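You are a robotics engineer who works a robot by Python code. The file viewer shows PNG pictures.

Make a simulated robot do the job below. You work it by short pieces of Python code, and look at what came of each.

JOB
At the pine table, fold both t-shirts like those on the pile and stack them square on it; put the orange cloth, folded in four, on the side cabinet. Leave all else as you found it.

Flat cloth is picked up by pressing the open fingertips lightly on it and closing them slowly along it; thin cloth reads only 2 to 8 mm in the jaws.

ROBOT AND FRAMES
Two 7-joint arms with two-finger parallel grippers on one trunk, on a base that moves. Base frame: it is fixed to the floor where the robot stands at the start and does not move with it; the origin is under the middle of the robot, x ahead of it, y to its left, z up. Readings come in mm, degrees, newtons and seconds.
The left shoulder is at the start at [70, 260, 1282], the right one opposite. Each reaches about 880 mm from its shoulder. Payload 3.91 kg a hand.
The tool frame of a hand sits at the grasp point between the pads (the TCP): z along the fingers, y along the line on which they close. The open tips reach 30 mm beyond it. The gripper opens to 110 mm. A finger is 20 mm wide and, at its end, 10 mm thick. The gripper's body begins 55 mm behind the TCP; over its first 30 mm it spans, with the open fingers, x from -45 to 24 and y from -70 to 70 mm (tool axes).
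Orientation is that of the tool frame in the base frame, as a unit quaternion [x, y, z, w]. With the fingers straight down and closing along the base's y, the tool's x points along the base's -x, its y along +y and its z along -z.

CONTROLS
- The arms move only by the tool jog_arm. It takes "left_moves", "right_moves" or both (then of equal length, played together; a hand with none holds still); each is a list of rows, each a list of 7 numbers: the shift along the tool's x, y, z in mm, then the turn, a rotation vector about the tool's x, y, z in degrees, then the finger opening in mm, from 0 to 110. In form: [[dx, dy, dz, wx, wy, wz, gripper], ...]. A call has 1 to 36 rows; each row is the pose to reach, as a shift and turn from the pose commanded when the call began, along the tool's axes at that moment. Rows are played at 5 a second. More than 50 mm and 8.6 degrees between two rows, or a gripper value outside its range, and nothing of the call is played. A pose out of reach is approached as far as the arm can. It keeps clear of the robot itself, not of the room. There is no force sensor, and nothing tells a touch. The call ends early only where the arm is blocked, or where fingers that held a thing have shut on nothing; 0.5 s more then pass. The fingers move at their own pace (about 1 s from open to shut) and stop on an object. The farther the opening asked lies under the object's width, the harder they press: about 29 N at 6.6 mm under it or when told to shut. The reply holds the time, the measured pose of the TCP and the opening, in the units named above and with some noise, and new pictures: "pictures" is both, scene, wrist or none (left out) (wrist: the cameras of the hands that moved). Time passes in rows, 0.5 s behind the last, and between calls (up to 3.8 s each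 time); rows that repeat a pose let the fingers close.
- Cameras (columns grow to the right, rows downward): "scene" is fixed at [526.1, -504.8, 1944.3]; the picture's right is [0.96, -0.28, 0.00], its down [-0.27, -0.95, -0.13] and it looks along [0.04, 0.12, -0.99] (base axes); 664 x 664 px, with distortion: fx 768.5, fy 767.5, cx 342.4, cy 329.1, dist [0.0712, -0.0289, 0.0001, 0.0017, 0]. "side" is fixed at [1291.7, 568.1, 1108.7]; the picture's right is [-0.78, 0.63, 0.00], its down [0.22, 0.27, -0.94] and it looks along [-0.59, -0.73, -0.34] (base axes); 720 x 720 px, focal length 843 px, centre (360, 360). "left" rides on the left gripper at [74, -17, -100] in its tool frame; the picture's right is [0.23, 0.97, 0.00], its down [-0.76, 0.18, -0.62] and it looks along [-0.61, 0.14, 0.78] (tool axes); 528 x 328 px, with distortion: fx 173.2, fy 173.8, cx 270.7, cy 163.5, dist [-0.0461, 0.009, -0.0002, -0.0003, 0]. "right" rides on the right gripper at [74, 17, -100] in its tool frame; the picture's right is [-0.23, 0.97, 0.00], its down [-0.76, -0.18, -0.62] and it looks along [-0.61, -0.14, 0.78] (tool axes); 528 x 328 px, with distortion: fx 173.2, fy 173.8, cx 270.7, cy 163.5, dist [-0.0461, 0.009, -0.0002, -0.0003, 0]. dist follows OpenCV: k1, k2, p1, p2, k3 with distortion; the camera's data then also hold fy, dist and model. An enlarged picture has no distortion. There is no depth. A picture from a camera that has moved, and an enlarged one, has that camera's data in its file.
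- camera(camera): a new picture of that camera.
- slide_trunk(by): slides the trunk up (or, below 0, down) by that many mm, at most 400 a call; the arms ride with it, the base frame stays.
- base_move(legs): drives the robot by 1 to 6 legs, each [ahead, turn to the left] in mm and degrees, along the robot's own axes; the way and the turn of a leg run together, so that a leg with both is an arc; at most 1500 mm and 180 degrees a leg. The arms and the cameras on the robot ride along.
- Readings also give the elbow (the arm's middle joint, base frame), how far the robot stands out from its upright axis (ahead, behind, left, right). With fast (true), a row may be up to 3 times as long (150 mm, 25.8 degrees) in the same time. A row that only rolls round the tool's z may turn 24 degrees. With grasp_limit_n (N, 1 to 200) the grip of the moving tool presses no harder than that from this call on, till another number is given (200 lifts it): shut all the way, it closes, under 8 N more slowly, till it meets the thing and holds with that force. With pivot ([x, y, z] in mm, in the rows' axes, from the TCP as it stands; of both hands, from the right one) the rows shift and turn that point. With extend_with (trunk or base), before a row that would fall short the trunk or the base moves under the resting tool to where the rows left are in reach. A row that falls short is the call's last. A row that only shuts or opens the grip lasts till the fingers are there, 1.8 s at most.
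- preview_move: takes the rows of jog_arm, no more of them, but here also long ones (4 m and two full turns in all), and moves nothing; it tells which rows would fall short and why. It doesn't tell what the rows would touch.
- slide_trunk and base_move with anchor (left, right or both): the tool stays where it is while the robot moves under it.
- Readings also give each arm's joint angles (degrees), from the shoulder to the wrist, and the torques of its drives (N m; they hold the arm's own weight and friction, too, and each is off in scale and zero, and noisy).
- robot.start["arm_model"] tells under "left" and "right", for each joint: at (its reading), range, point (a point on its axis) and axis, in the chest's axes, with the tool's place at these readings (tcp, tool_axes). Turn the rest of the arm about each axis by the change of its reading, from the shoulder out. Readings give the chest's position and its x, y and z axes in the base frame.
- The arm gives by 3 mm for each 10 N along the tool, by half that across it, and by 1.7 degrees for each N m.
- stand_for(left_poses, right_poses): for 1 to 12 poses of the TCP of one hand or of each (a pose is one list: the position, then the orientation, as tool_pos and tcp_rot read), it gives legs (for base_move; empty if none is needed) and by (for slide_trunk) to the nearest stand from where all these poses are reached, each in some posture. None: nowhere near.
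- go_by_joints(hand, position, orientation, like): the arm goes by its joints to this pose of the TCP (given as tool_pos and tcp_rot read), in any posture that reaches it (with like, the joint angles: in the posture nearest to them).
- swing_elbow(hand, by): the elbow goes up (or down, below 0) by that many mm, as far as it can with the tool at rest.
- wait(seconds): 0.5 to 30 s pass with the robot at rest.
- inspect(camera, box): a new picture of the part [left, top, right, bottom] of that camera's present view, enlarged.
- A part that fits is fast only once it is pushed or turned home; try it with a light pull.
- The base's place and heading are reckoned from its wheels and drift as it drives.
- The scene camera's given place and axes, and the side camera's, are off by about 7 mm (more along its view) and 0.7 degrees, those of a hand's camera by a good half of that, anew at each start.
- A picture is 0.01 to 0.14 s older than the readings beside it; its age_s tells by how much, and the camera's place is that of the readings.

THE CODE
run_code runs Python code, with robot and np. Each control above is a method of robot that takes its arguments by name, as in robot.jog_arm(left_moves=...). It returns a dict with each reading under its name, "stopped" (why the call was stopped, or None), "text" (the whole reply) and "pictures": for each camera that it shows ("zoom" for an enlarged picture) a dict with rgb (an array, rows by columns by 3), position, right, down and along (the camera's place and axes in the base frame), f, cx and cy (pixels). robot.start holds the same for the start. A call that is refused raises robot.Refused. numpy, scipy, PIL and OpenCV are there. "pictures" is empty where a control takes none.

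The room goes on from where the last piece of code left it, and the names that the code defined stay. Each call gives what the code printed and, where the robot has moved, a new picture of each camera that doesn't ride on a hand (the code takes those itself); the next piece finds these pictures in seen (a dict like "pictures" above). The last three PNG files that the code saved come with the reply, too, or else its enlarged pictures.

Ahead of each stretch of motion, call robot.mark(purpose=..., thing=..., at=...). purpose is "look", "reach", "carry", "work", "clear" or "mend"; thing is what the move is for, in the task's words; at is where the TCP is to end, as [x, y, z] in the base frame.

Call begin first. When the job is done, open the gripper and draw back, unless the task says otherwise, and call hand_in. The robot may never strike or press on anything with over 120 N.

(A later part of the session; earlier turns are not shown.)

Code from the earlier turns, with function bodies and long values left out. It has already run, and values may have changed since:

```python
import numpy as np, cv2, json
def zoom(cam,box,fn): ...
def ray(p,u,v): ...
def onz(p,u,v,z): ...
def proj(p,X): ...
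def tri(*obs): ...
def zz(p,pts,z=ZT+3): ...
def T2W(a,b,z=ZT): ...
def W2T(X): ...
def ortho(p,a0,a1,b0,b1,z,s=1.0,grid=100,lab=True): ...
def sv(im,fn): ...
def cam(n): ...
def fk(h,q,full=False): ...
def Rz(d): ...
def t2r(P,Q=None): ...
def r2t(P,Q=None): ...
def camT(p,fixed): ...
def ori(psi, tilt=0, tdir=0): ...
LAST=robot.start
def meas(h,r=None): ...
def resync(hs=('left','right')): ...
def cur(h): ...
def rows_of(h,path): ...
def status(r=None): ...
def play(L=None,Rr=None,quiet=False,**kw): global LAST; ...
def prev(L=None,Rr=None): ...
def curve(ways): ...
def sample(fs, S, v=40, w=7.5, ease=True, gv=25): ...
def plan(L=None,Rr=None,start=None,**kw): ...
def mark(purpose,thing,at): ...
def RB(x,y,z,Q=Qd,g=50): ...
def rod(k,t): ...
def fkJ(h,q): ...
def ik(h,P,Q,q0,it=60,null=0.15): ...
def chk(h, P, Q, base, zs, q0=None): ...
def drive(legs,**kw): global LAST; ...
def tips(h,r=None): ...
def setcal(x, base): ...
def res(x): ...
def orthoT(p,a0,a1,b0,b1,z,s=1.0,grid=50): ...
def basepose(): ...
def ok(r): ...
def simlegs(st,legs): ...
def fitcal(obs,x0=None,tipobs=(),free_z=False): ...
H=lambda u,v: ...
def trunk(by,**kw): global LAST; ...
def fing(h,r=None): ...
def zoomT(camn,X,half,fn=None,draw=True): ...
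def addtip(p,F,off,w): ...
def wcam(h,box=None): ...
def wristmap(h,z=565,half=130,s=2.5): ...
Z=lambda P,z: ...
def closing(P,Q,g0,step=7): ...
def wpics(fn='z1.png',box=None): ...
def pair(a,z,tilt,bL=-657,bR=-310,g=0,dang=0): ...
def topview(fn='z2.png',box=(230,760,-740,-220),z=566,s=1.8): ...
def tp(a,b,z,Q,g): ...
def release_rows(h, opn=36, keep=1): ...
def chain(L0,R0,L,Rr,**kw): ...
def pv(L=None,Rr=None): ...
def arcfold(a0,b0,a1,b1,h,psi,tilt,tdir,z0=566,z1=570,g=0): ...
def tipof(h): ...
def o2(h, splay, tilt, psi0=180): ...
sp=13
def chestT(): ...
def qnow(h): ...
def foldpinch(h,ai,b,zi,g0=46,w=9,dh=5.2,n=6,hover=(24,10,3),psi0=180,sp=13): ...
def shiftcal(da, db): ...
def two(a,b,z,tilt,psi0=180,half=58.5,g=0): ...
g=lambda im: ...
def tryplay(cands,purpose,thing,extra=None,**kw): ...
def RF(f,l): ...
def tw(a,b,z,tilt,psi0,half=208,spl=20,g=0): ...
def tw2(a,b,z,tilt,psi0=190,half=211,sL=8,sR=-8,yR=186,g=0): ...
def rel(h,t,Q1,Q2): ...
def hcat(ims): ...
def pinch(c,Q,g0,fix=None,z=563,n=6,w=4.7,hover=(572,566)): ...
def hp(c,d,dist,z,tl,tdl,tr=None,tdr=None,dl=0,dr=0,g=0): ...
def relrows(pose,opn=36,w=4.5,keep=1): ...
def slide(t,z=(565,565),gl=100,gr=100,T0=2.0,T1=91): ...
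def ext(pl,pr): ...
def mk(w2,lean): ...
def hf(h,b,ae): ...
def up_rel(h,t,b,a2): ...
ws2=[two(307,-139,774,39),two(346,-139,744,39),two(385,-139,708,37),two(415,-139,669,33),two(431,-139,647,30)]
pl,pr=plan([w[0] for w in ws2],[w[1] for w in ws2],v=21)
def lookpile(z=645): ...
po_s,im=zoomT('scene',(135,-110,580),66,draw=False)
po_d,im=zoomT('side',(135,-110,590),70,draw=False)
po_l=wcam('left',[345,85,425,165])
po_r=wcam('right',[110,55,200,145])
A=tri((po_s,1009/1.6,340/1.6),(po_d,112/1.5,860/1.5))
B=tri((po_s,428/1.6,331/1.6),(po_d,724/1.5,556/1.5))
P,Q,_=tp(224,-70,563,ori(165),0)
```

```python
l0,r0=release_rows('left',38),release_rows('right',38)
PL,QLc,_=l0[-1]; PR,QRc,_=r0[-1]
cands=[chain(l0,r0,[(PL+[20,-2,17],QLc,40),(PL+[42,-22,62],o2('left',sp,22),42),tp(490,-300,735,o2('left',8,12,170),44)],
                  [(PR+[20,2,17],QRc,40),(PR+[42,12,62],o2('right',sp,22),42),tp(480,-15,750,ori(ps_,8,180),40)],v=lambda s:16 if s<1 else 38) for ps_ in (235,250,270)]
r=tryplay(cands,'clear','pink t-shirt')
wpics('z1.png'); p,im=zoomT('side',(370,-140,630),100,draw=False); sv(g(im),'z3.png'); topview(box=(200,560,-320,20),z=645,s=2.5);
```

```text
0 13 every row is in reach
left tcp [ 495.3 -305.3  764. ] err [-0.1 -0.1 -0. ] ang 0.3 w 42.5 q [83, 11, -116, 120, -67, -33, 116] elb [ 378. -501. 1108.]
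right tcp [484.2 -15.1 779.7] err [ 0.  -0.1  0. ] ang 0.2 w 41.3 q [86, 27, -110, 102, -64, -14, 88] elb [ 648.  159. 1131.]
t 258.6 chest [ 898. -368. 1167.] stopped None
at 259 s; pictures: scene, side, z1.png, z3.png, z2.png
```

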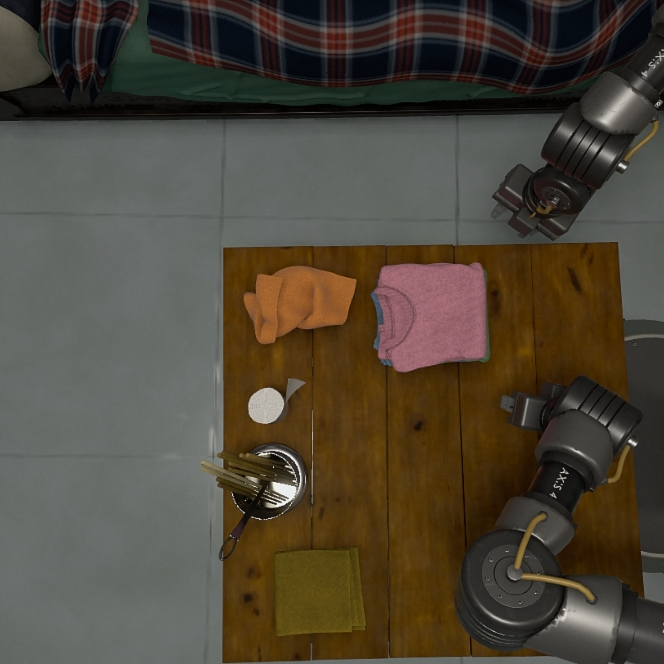

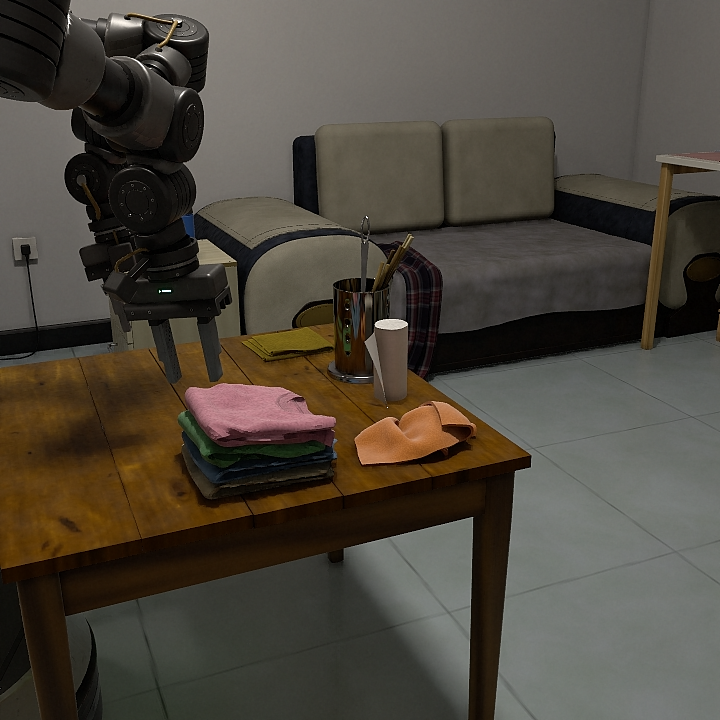

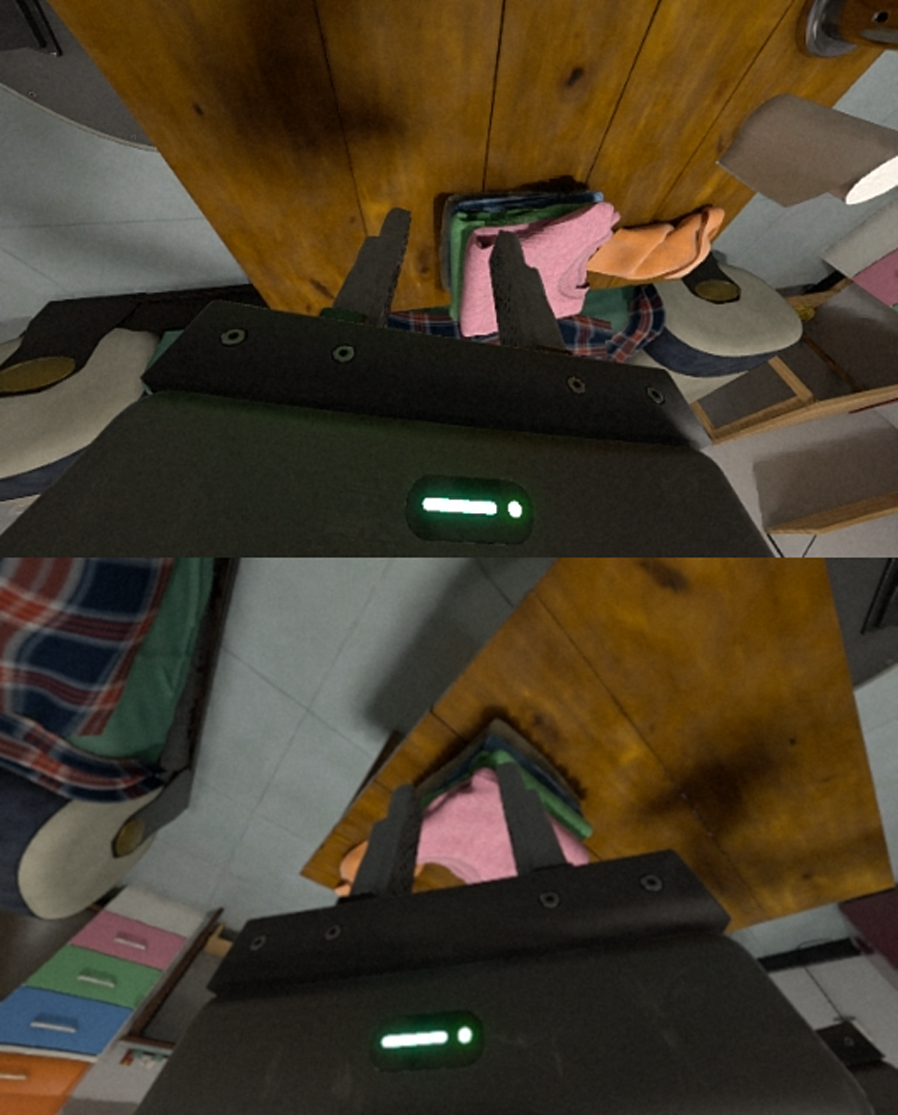

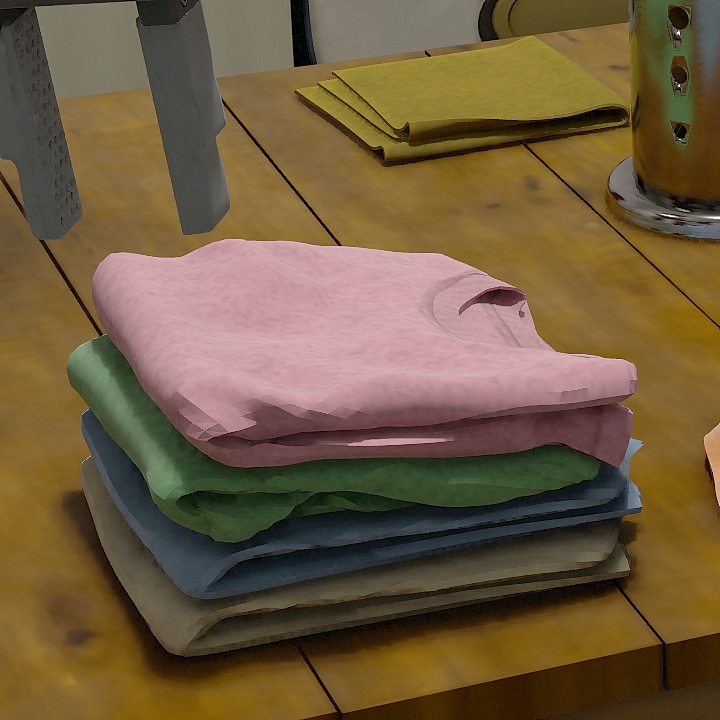

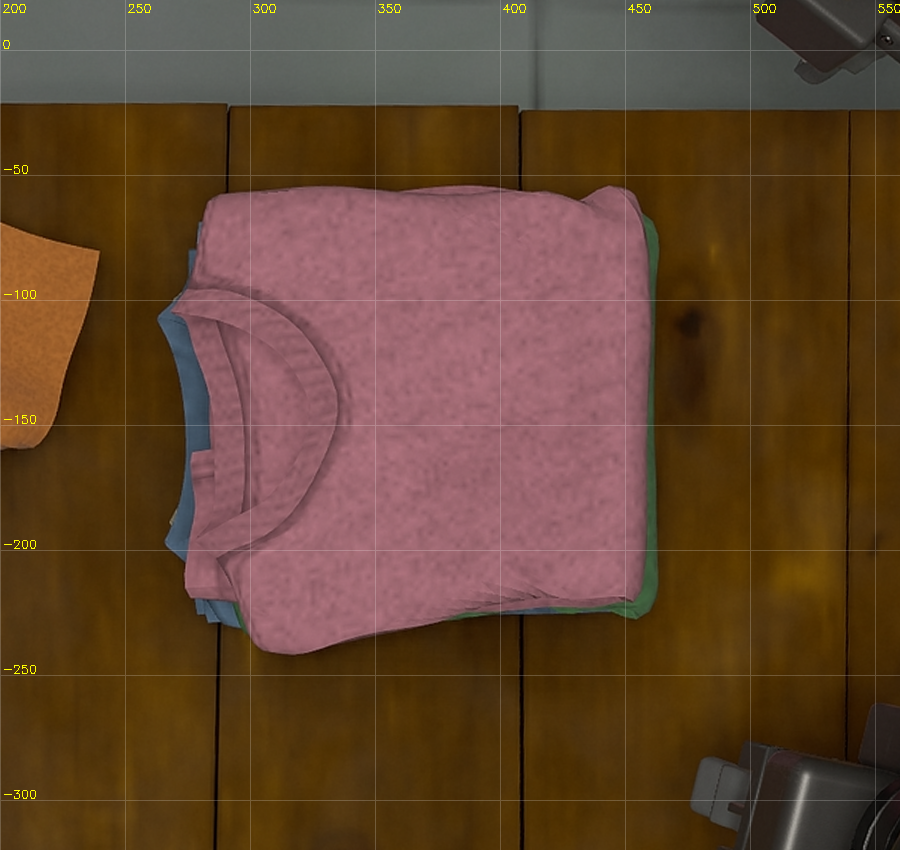

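```python
pl_=wcam('left',[245,95,385,182]); sv(cv2.resize(g(pl_['rgb'])[::-1,::-1],None,fx=2,fy=2,interpolation=cv2.INTER_CUBIC),'z1.png')
p,im=zoomT('side',(370,-140,630),100,draw=False); ps,_=topview(None,box=(200,560,-320,20),z=645,s=2.5)
print('N shoulder',tri((p,636,368),(ps,*proj(ps,[283,-60,645.])[0])))
print('S shoulder',tri((p,445,256),(ps,*proj(ps,[307,-239,645.])[0])))
print('N collar tip/S collar tip',tri((p,526,296),(ps,*proj(ps,[279,-198,645.])[0])))
print('SE',tri((p,103,260),(ps,*proj(ps,[453,-217,645.])[0])))
```

```text
N shoulder (array([285. , -60.7, 644.7]), [2.1, 2.1])
S shoulder (array([ 305.7, -236.8,  627.8]), [2.8, 2.8])
N collar tip/S collar tip (array([ 281. , -195.7,  621.1]), [0.7, 0.7])
SE (array([ 450.7, -218. ,  656.6]), [0.2, 0.2])
at 259 s; pictures: z1.png
```

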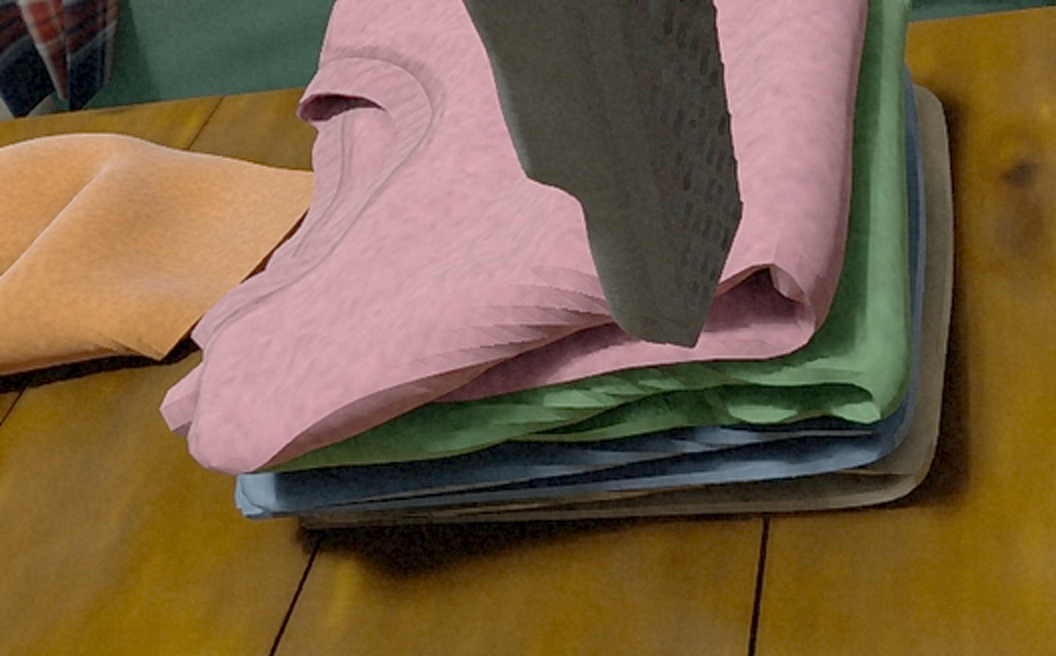

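```python
mark('reach','orange cloth',(224,-70,593)); r=drive([[0,36.5]],anchor='right'); status()
ps,im=zoomT('scene',tipof('right'),60); pd,im2=zoomT('side',tipof('right'),70); ps2,im3=zoomT('scene',tipof('left'),60)
sv(hcat([g(im),g(im2),g(im3)]),'z1.png')
ims=[orthoT(p,200,740,-740,30,563,.9,50) for p in (wcam('left'),wcam('right'),camT(cam('scene'),True))]
sv(np.hstack(ims),'z3.png')
```

```text
base [ 900. -372.   -5.] 195.07457529540523 stands [520.0, 280.0, 380.0, 700.0] None
left tcp [ 533.9 -552.1  764.6] err [0. 0. 0.] ang 0.0 w 42.5 q [83, 11, -115, 120, -68, -33, 115] elb [ 552. -780. 1107.]
right tcp [489.2  -9.3 779.4] err [0. 0. 0.] ang 0.0 w 41.3 q [82, 81, -116, 132, -61, -30, 96] elb [ 583.  198. 1142.]
t 264.8 chest [ 898. -368. 1167.] stopped None
at 265 s; pictures: scene, side, z3.png
```

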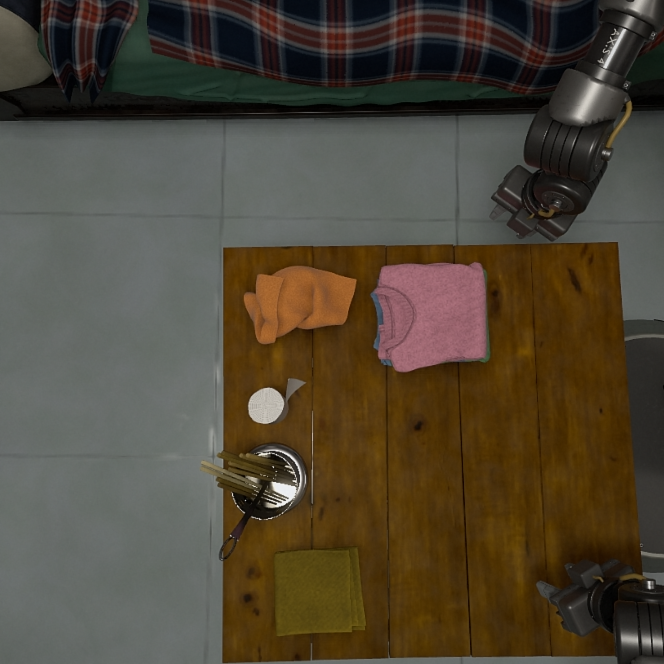

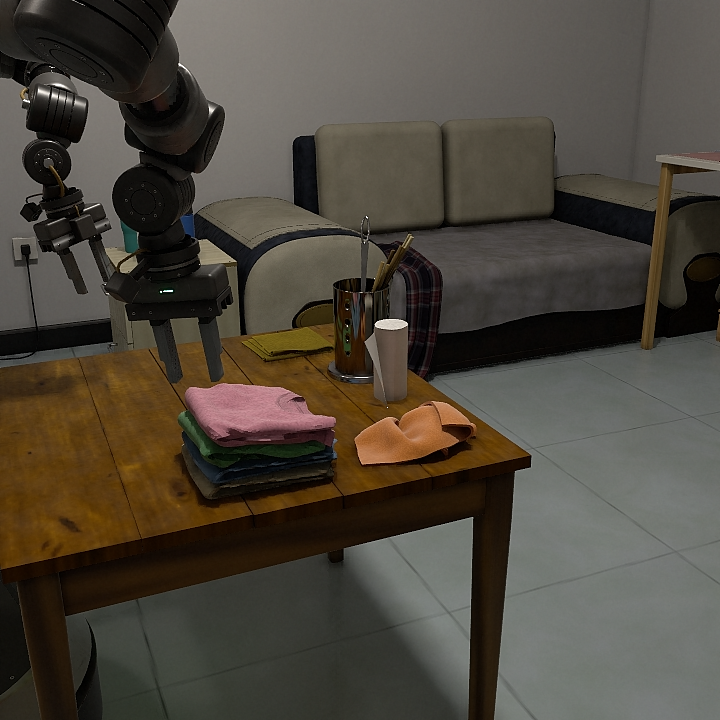

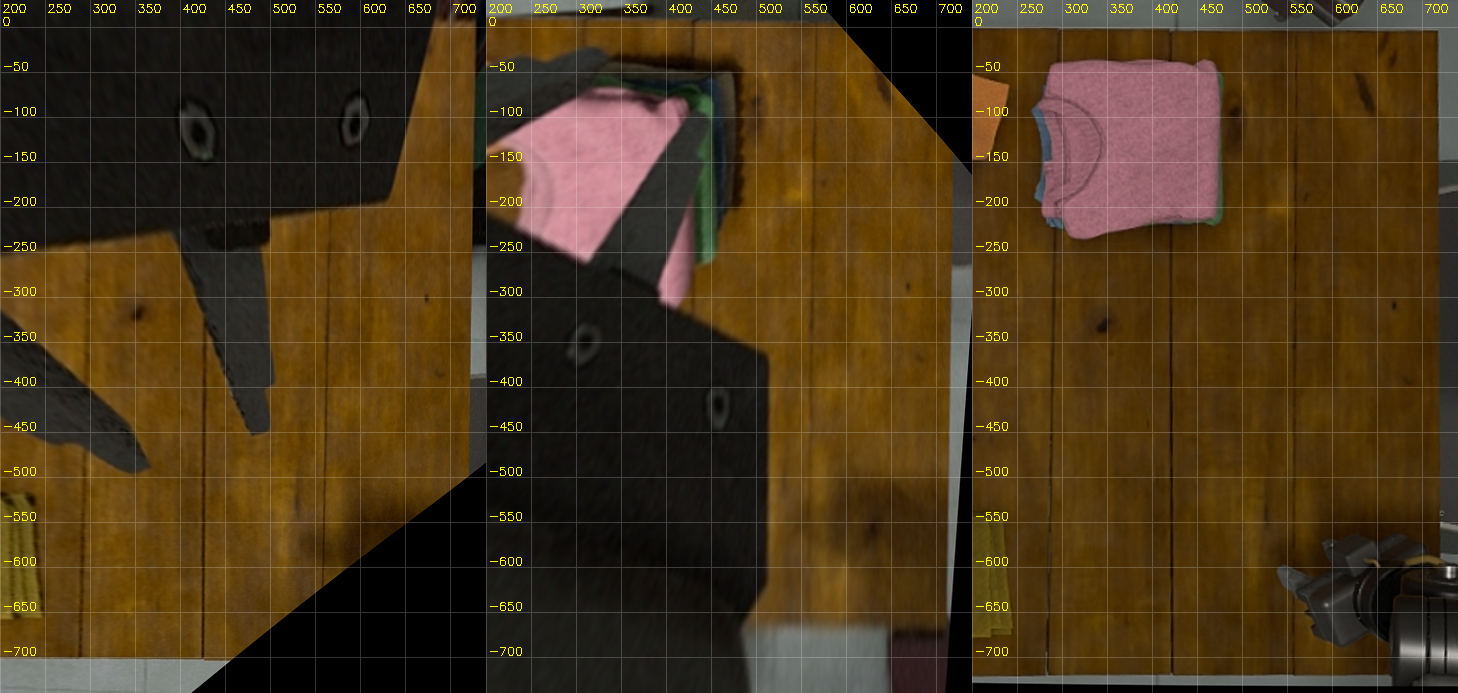

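```python
shiftcal(-5,-7)
ps,im=zoomT('scene',tipof('right'),45); pd,im2=zoomT('side',tipof('right'),60); ps2,im3=zoomT('scene',tipof('left'),45); pd2,im4=zoomT('side',tipof('left'),60)
sv(np.vstack([hcat([g(im),g(im2)]),hcat([g(im3),g(im4)])]),'z2.png')
```

```text
at 265 s; pictures: z2.png
```

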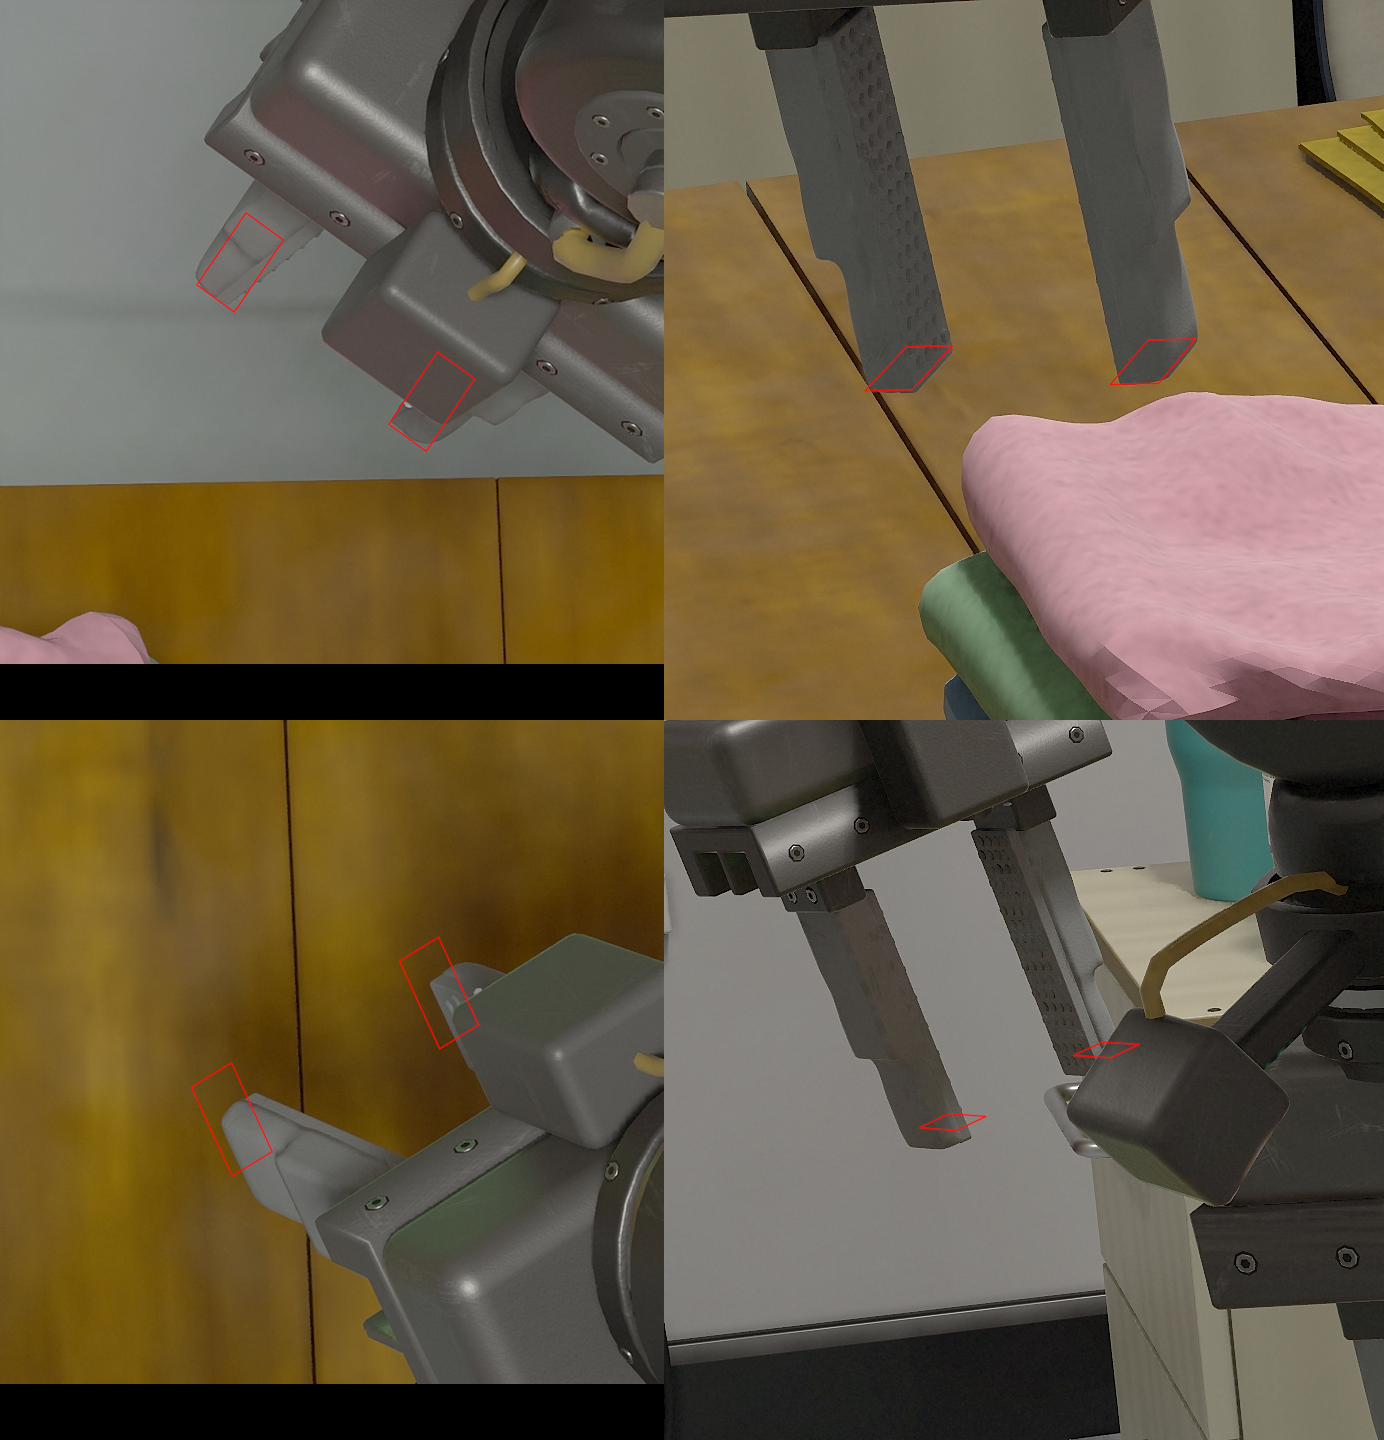

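```python
cands=[(None,plan(None,[tp(335,-35,735,ori(198,t,180),38),tp(232,-62,672,ori(168,t*.4,180),36),tp(225,-69,596,ori(165,t2,180),36)],v=40)[1]) for t,t2 in ((6,0),(10,3),(14,5))]
r=tryplay(cands,'reach','orange cloth',extra=lambda a,b:(None,b+[tp(225,-69,563,b[-1][1],36),tp(222,-83,563,b[-1][1],0)]))
sv(wristmap('right',567,100,4),'z1.png'); p,im=zoomT('side',(250,-80,630),90); sv(g(im),'z3.png')
```

```text
0 13 every row is in reach
left tcp [ 529.  -559.2  764.6] err [ 0.1 -0.1  0. ] ang 0.0 w 42.5 q [83, 11, -115, 120, -68, -33, 115] elb [ 547. -787. 1107.]
right tcp [225.3 -69.5 626.6] err [ 0.3 -0.5  0.6] ang 0.2 w 35.1 q [66, 34, -110, 41, -53, 10, 134] elb [ 421.  -39. 1026.]
t 267.8 chest [ 893. -376. 1168.] stopped None
at 268 s; pictures: scene, side, z1.png, z3.png
```

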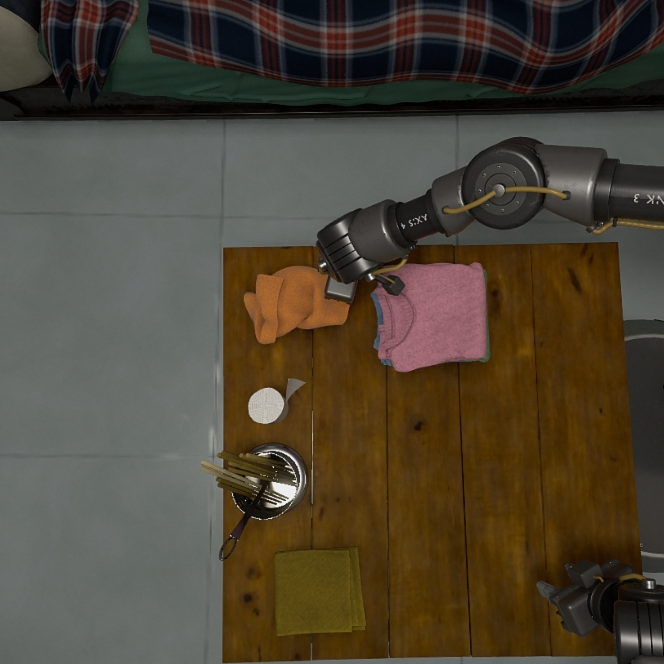

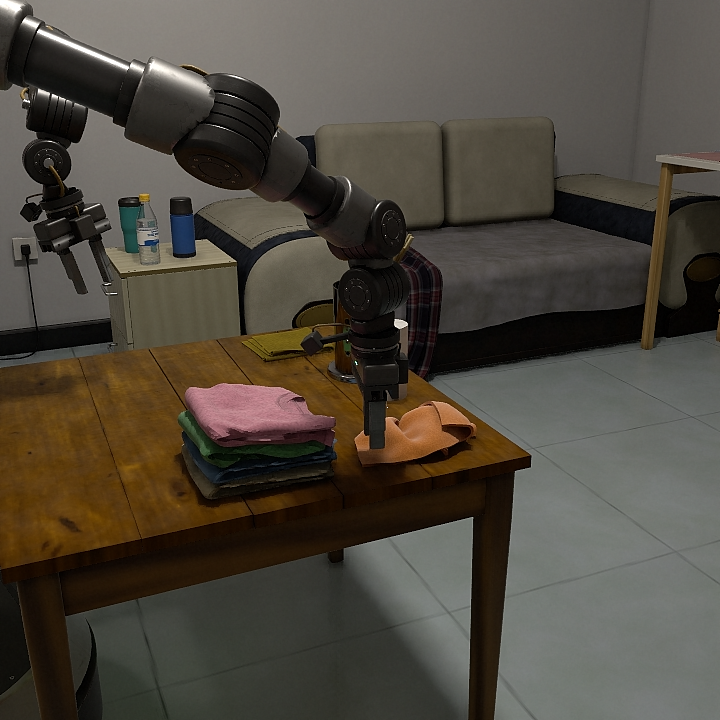

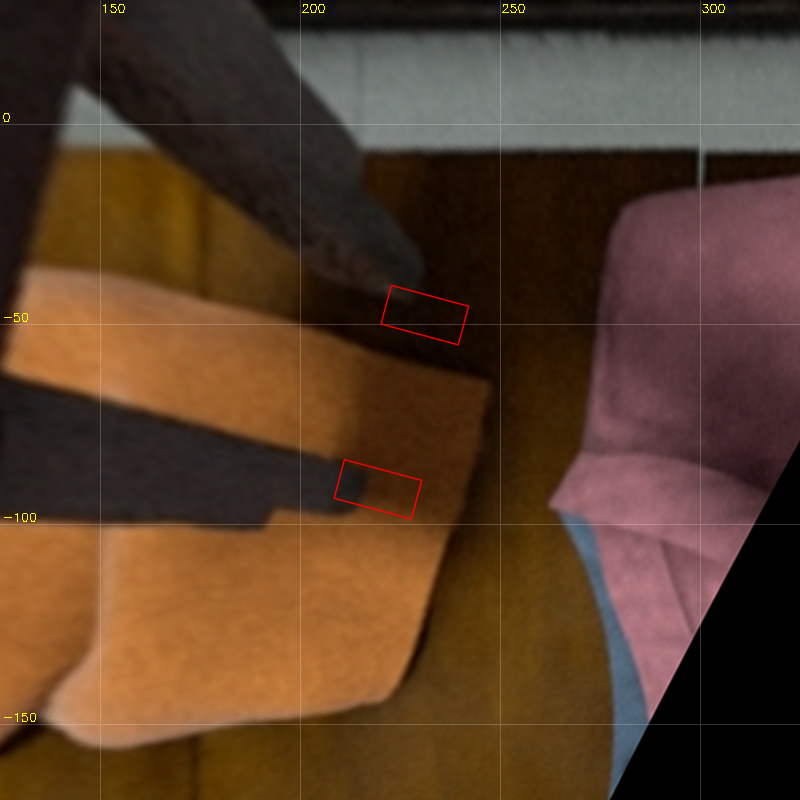

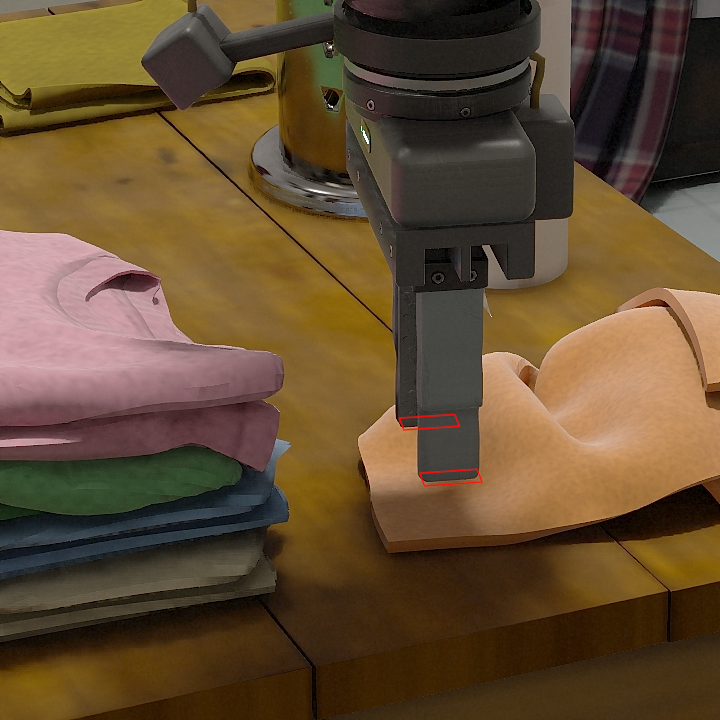

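```python
def edgepinch(pi,din,psi,zi,g0=36,w=5,dh=2.5,n=5,hover=(14,6,2),tmax=9,Q0=None):
    # pi: place of the inner finger's inner tip edge; din: heading from the outer finger to the inner one
    def pose(gg,dz,cmd=None):
        t=min(tmax,np.degrees(np.arcsin(dh/(gg+10)))); Q=ori(0,t,din)@np.linalg.inv(ori(0))@(ori(psi) if Q0 is None else Q0)
        y=Q[:,1]; y=y*(-np.sign(y[:2]@[np.cos(np.radians(din)),np.sin(np.radians(din))]))
        c=np.array([pi[0],pi[1],zi+dz])+y*gg/2; return tp(*c,Q,gg if cmd is None else cmd)
    out=[pose(g0,d) for d in (*hover,0)]
    for k in range(1,n+1): out.append(pose(g0+(12-g0)*k/n,0))
    return out+[pose(w,0,0)]*3
u=np.array([-.966,.259]); nn=np.array([-.259,-.966])
pi_=np.array([247,-64.])+13*u+27*nn; print(pi_)
r=tryplay([(None,edgepinch(pi_,255,165,564.6))],'reach','orange cloth')
pw=wcam('right',[170,60,370,184]); sv(cv2.resize(g(pw['rgb']),None,fx=1.8,fy=1.8),'z1.png'); p,im=zoomT('side',(230,-80,600),60,draw=False); sv(g(im),'z3.png')
```

```text
[227.449 -86.715]
0 12 every row is in reach
left tcp [ 529.2 -559.3  764.7] err [ 0.3 -0.2  0.1] ang 0.0 w 42.5 q [83, 11, -115, 120, -68, -33, 115] elb [ 547. -787. 1107.]
right tcp [229.5 -79.7 595.5] err [0.2 0.1 1.7] ang 0.1 w 4.3 q [61, 35, -106, 38, -44, 15, 131] elb [ 436.  -31. 1000.]
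t 270.5 chest [ 893. -375. 1168.] stopped None
at 270 s; pictures: scene, side, z1.png, z3.png
```

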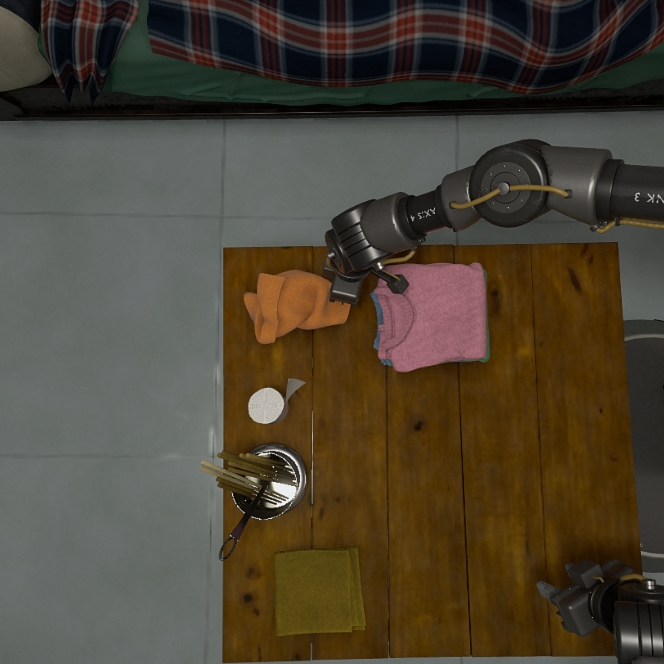

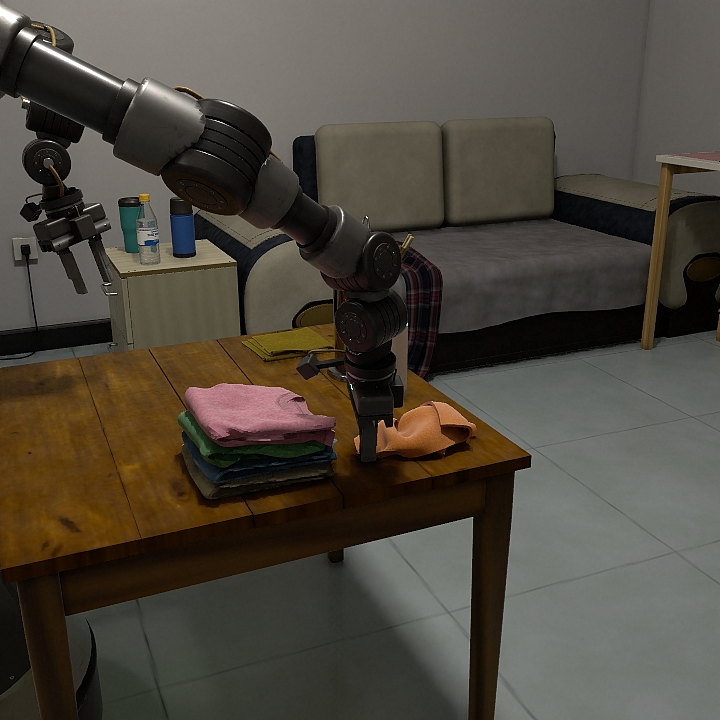

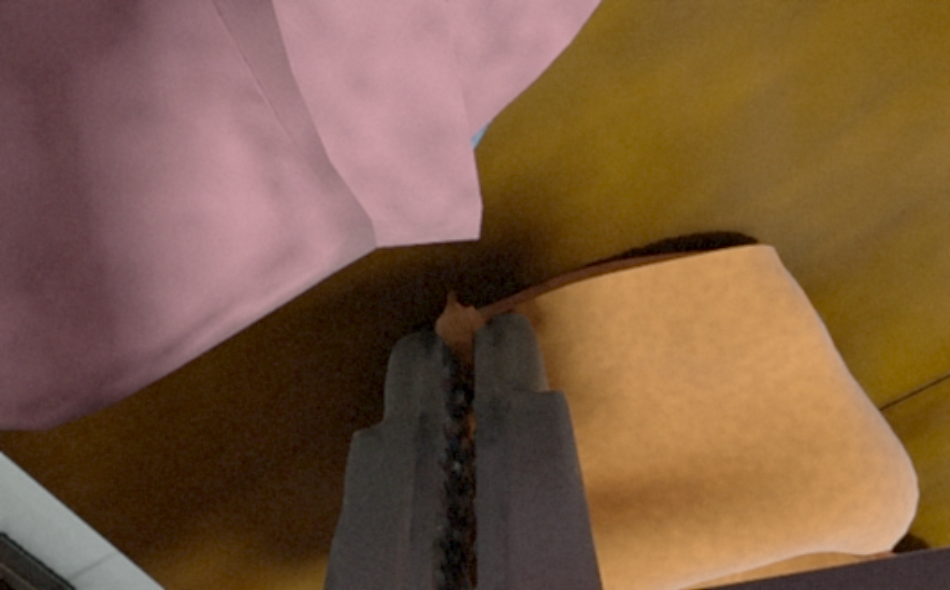

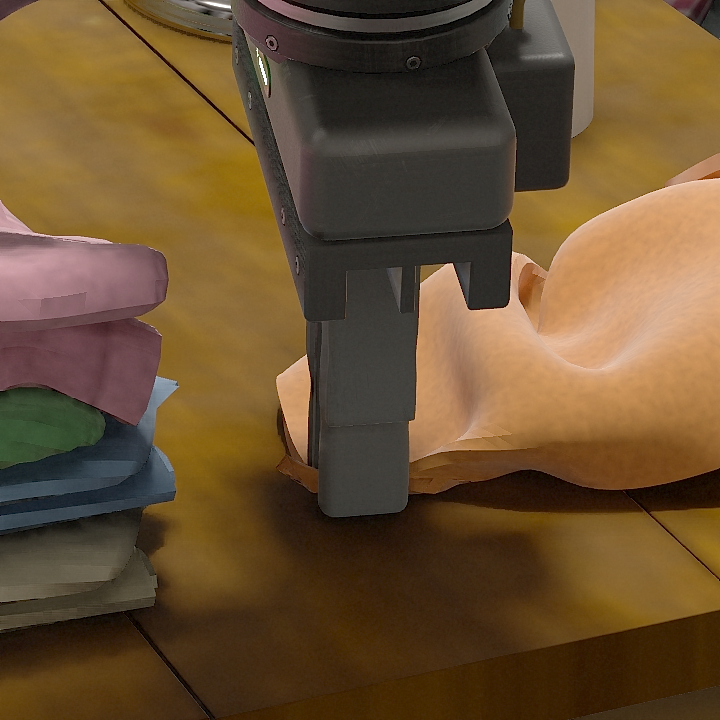

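```python
t0=tipof('right'); print(t0)
cands=[]
for zt,tl_,ps_ in ((990,38,240),(990,45,240),(970,35,225),(990,30,250)):
    cands.append((None,plan(None,[tp(t0[0]-3,t0[1],615,ori(165,5,230),0),tp(205,-92,740,ori(178,10,170),0),tp(200,-104,880,ori(210,tl_*.65,165),0),tp(208,-125,zt,ori(ps_,tl_,165),0)],v=lambda s:22 if s<1 else 34)[1]))
r=tryplay(cands,'work','orange cloth')
pd,im=zoomT('side',(200,-120,790),220,draw=False); sv(g(im),'z3.png'); pw=wcam('right'); sv(cv2.resize(g(pw['rgb']),None,fx=1.8,fy=1.8),'z1.png')
```

```text
[228.08808138 -84.32991581 564.20891384]
0 17 every row is in reach
left tcp [ 528.9 -559.2  764.5] err [ 0.  -0.1 -0.1] ang 0.0 w 42.5 q [83, 11, -115, 120, -68, -33, 115] elb [ 547. -787. 1107.]
right tcp [ 226.5 -129.8 1013.9] err [ 0.6 -0.1  0.3] ang 0.2 w 3.1 q [121, 46, -123, 114, -75, -23, 109] elb [ 450.   40. 1296.]
t 274.4 chest [ 893. -375. 1168.] stopped None
at 275 s; pictures: scene, side, z3.png, z1.png
```

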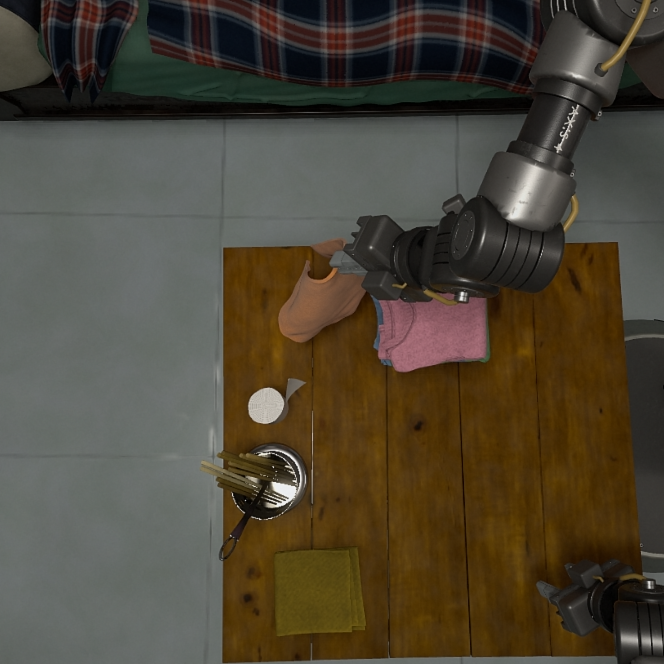

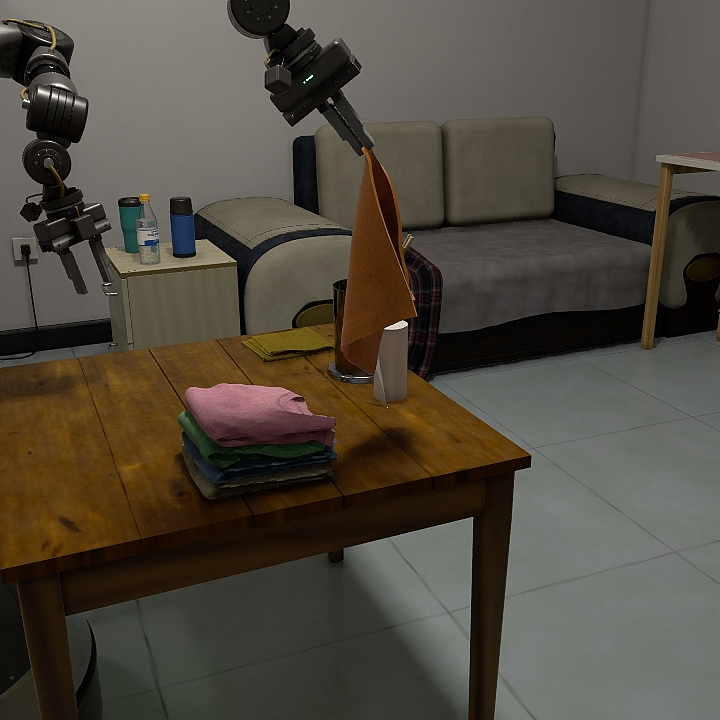

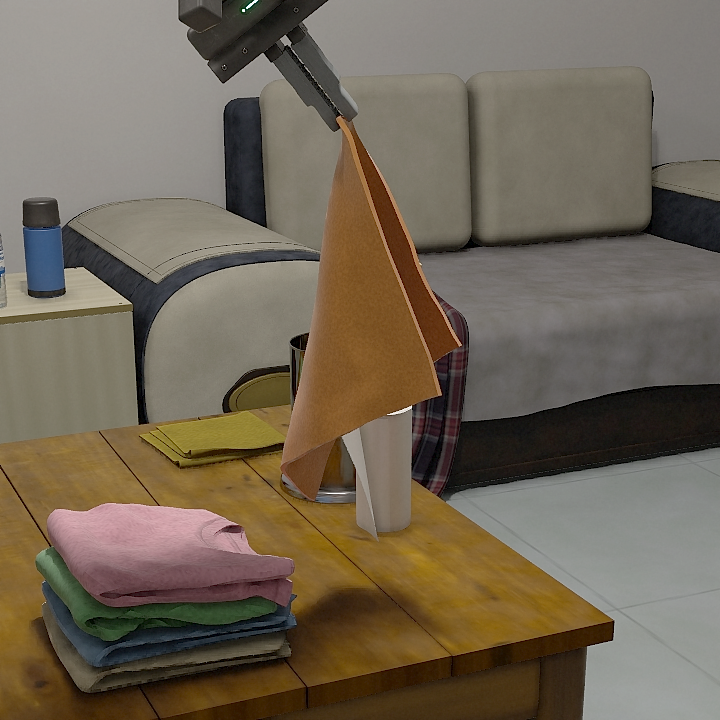

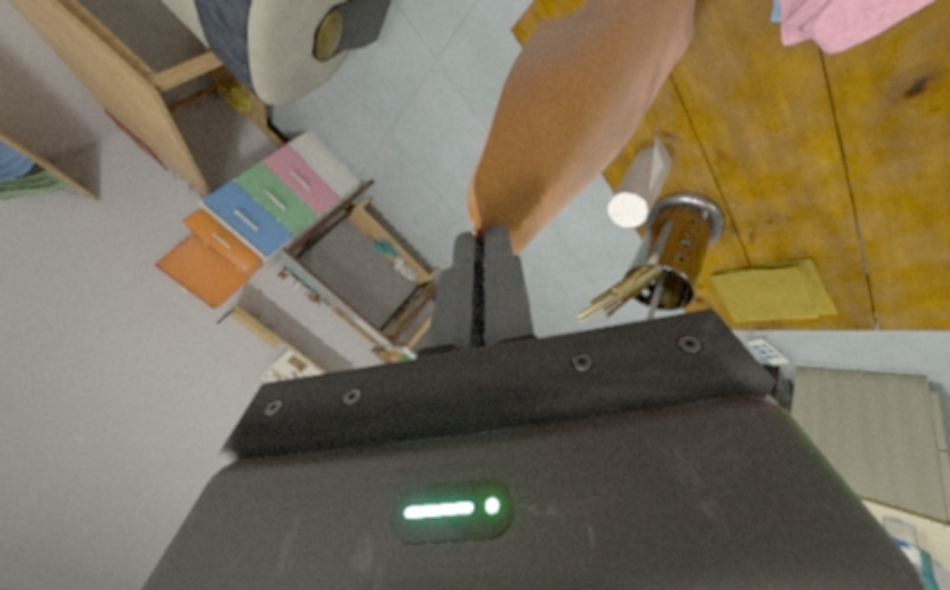

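```python
pd,im=zoomT('side',(200,-120,810),135,draw=False); sv(cv2.resize(g(im),None,fx=1.5,fy=1.5,interpolation=cv2.INTER_CUBIC),'z3.png')
ps,im=zoomT('scene',(185,-120,800),70,draw=False); sv(cv2.resize(g(im),None,fx=1.5,fy=1.5,interpolation=cv2.INTER_CUBIC),'z2.png')
pw=wcam('left'); sv(cv2.resize(g(pw['rgb']),None,fx=1.8,fy=1.8),'z1.png')
```

```text
at 280 s; pictures: z3.png, z2.png, z1.png
```

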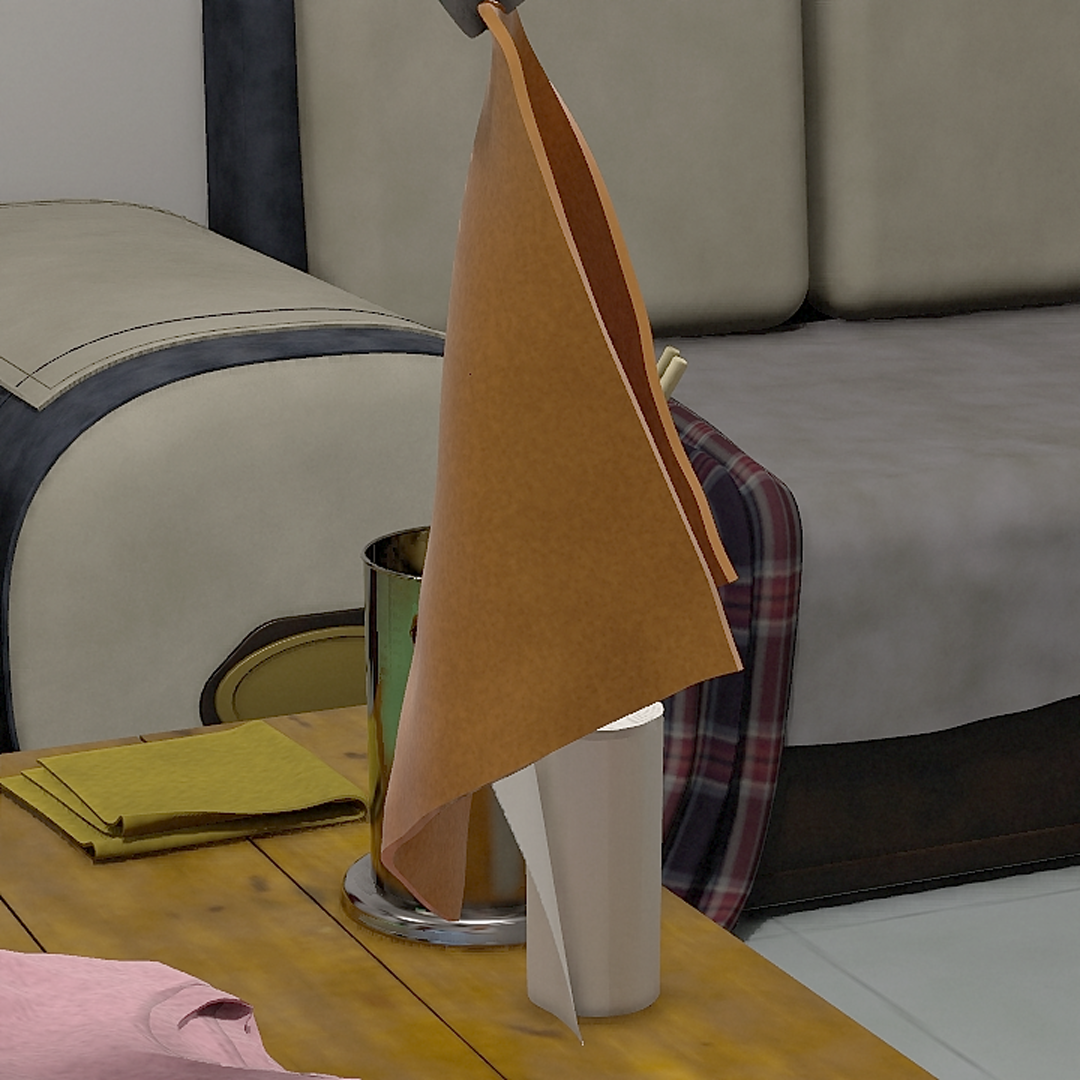

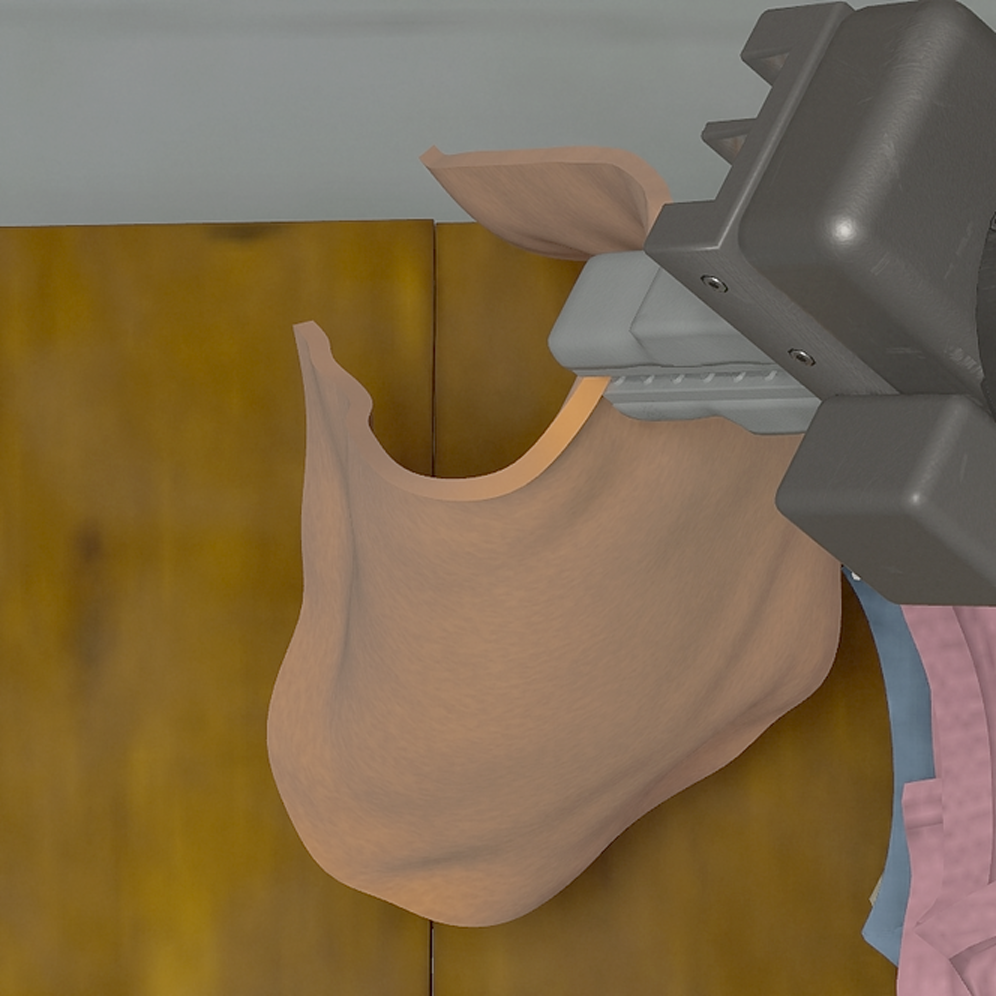

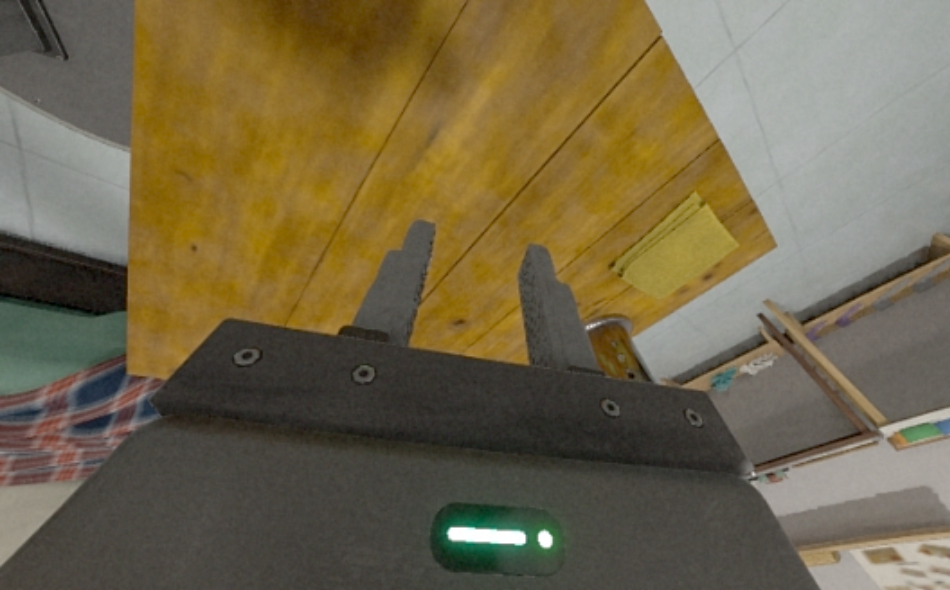

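```python
s=1.5
D_=tri((pd,740/s,668/s),(ps,429/s,153/s)); B_=tri((pd,730/s,581/s),(ps,303/s,324/s)); T=tipof('right')
print('D',D_,'B',B_,'tip',T)
print(np.linalg.norm(D_[0]-T),np.linalg.norm(B_[0]-T))
o,d=ray(pd,452/s,920/s); print([(o+d*(b-o[1])/d[1]).round() for b in (-120,-140,-160,-180)])
o,d=ray(pd,382/s,858/s); print([(o+d*(b-o[1])/d[1]).round() for b in (-120,-140,-160,-180)])
for z in (640,700): print(z,[onz(ps,u/s,v/s,z).round() for u,v in ((835,660),(470,925),(268,740))])
```

```text
D (array([167.8, -38.3, 783.6]), [2.3, 2.3]) B (array([144.7, -81.4, 800.2]), [1.8, 1.8]) tip [ 208. -125.  990.]
227.45085183397322 204.77277651094158
[array([ 233., -120.,  676.]), array([ 225., -140.,  668.]), array([ 216., -160.,  659.]), array([ 207., -180.,  651.])]
[array([ 260., -120.,  703.]), array([ 252., -140.,  695.]), array([ 244., -160.,  688.]), array([ 235., -180.,  680.])]
640 [array([ 261., -130.,  640.]), array([ 172., -193.,  640.]), array([ 124., -147.,  640.])]
700 [array([ 259., -139.,  700.]), array([ 174., -199.,  700.]), array([ 128., -156.,  700.])]
at 280 s; pictures: none, as the robot has not moved
```

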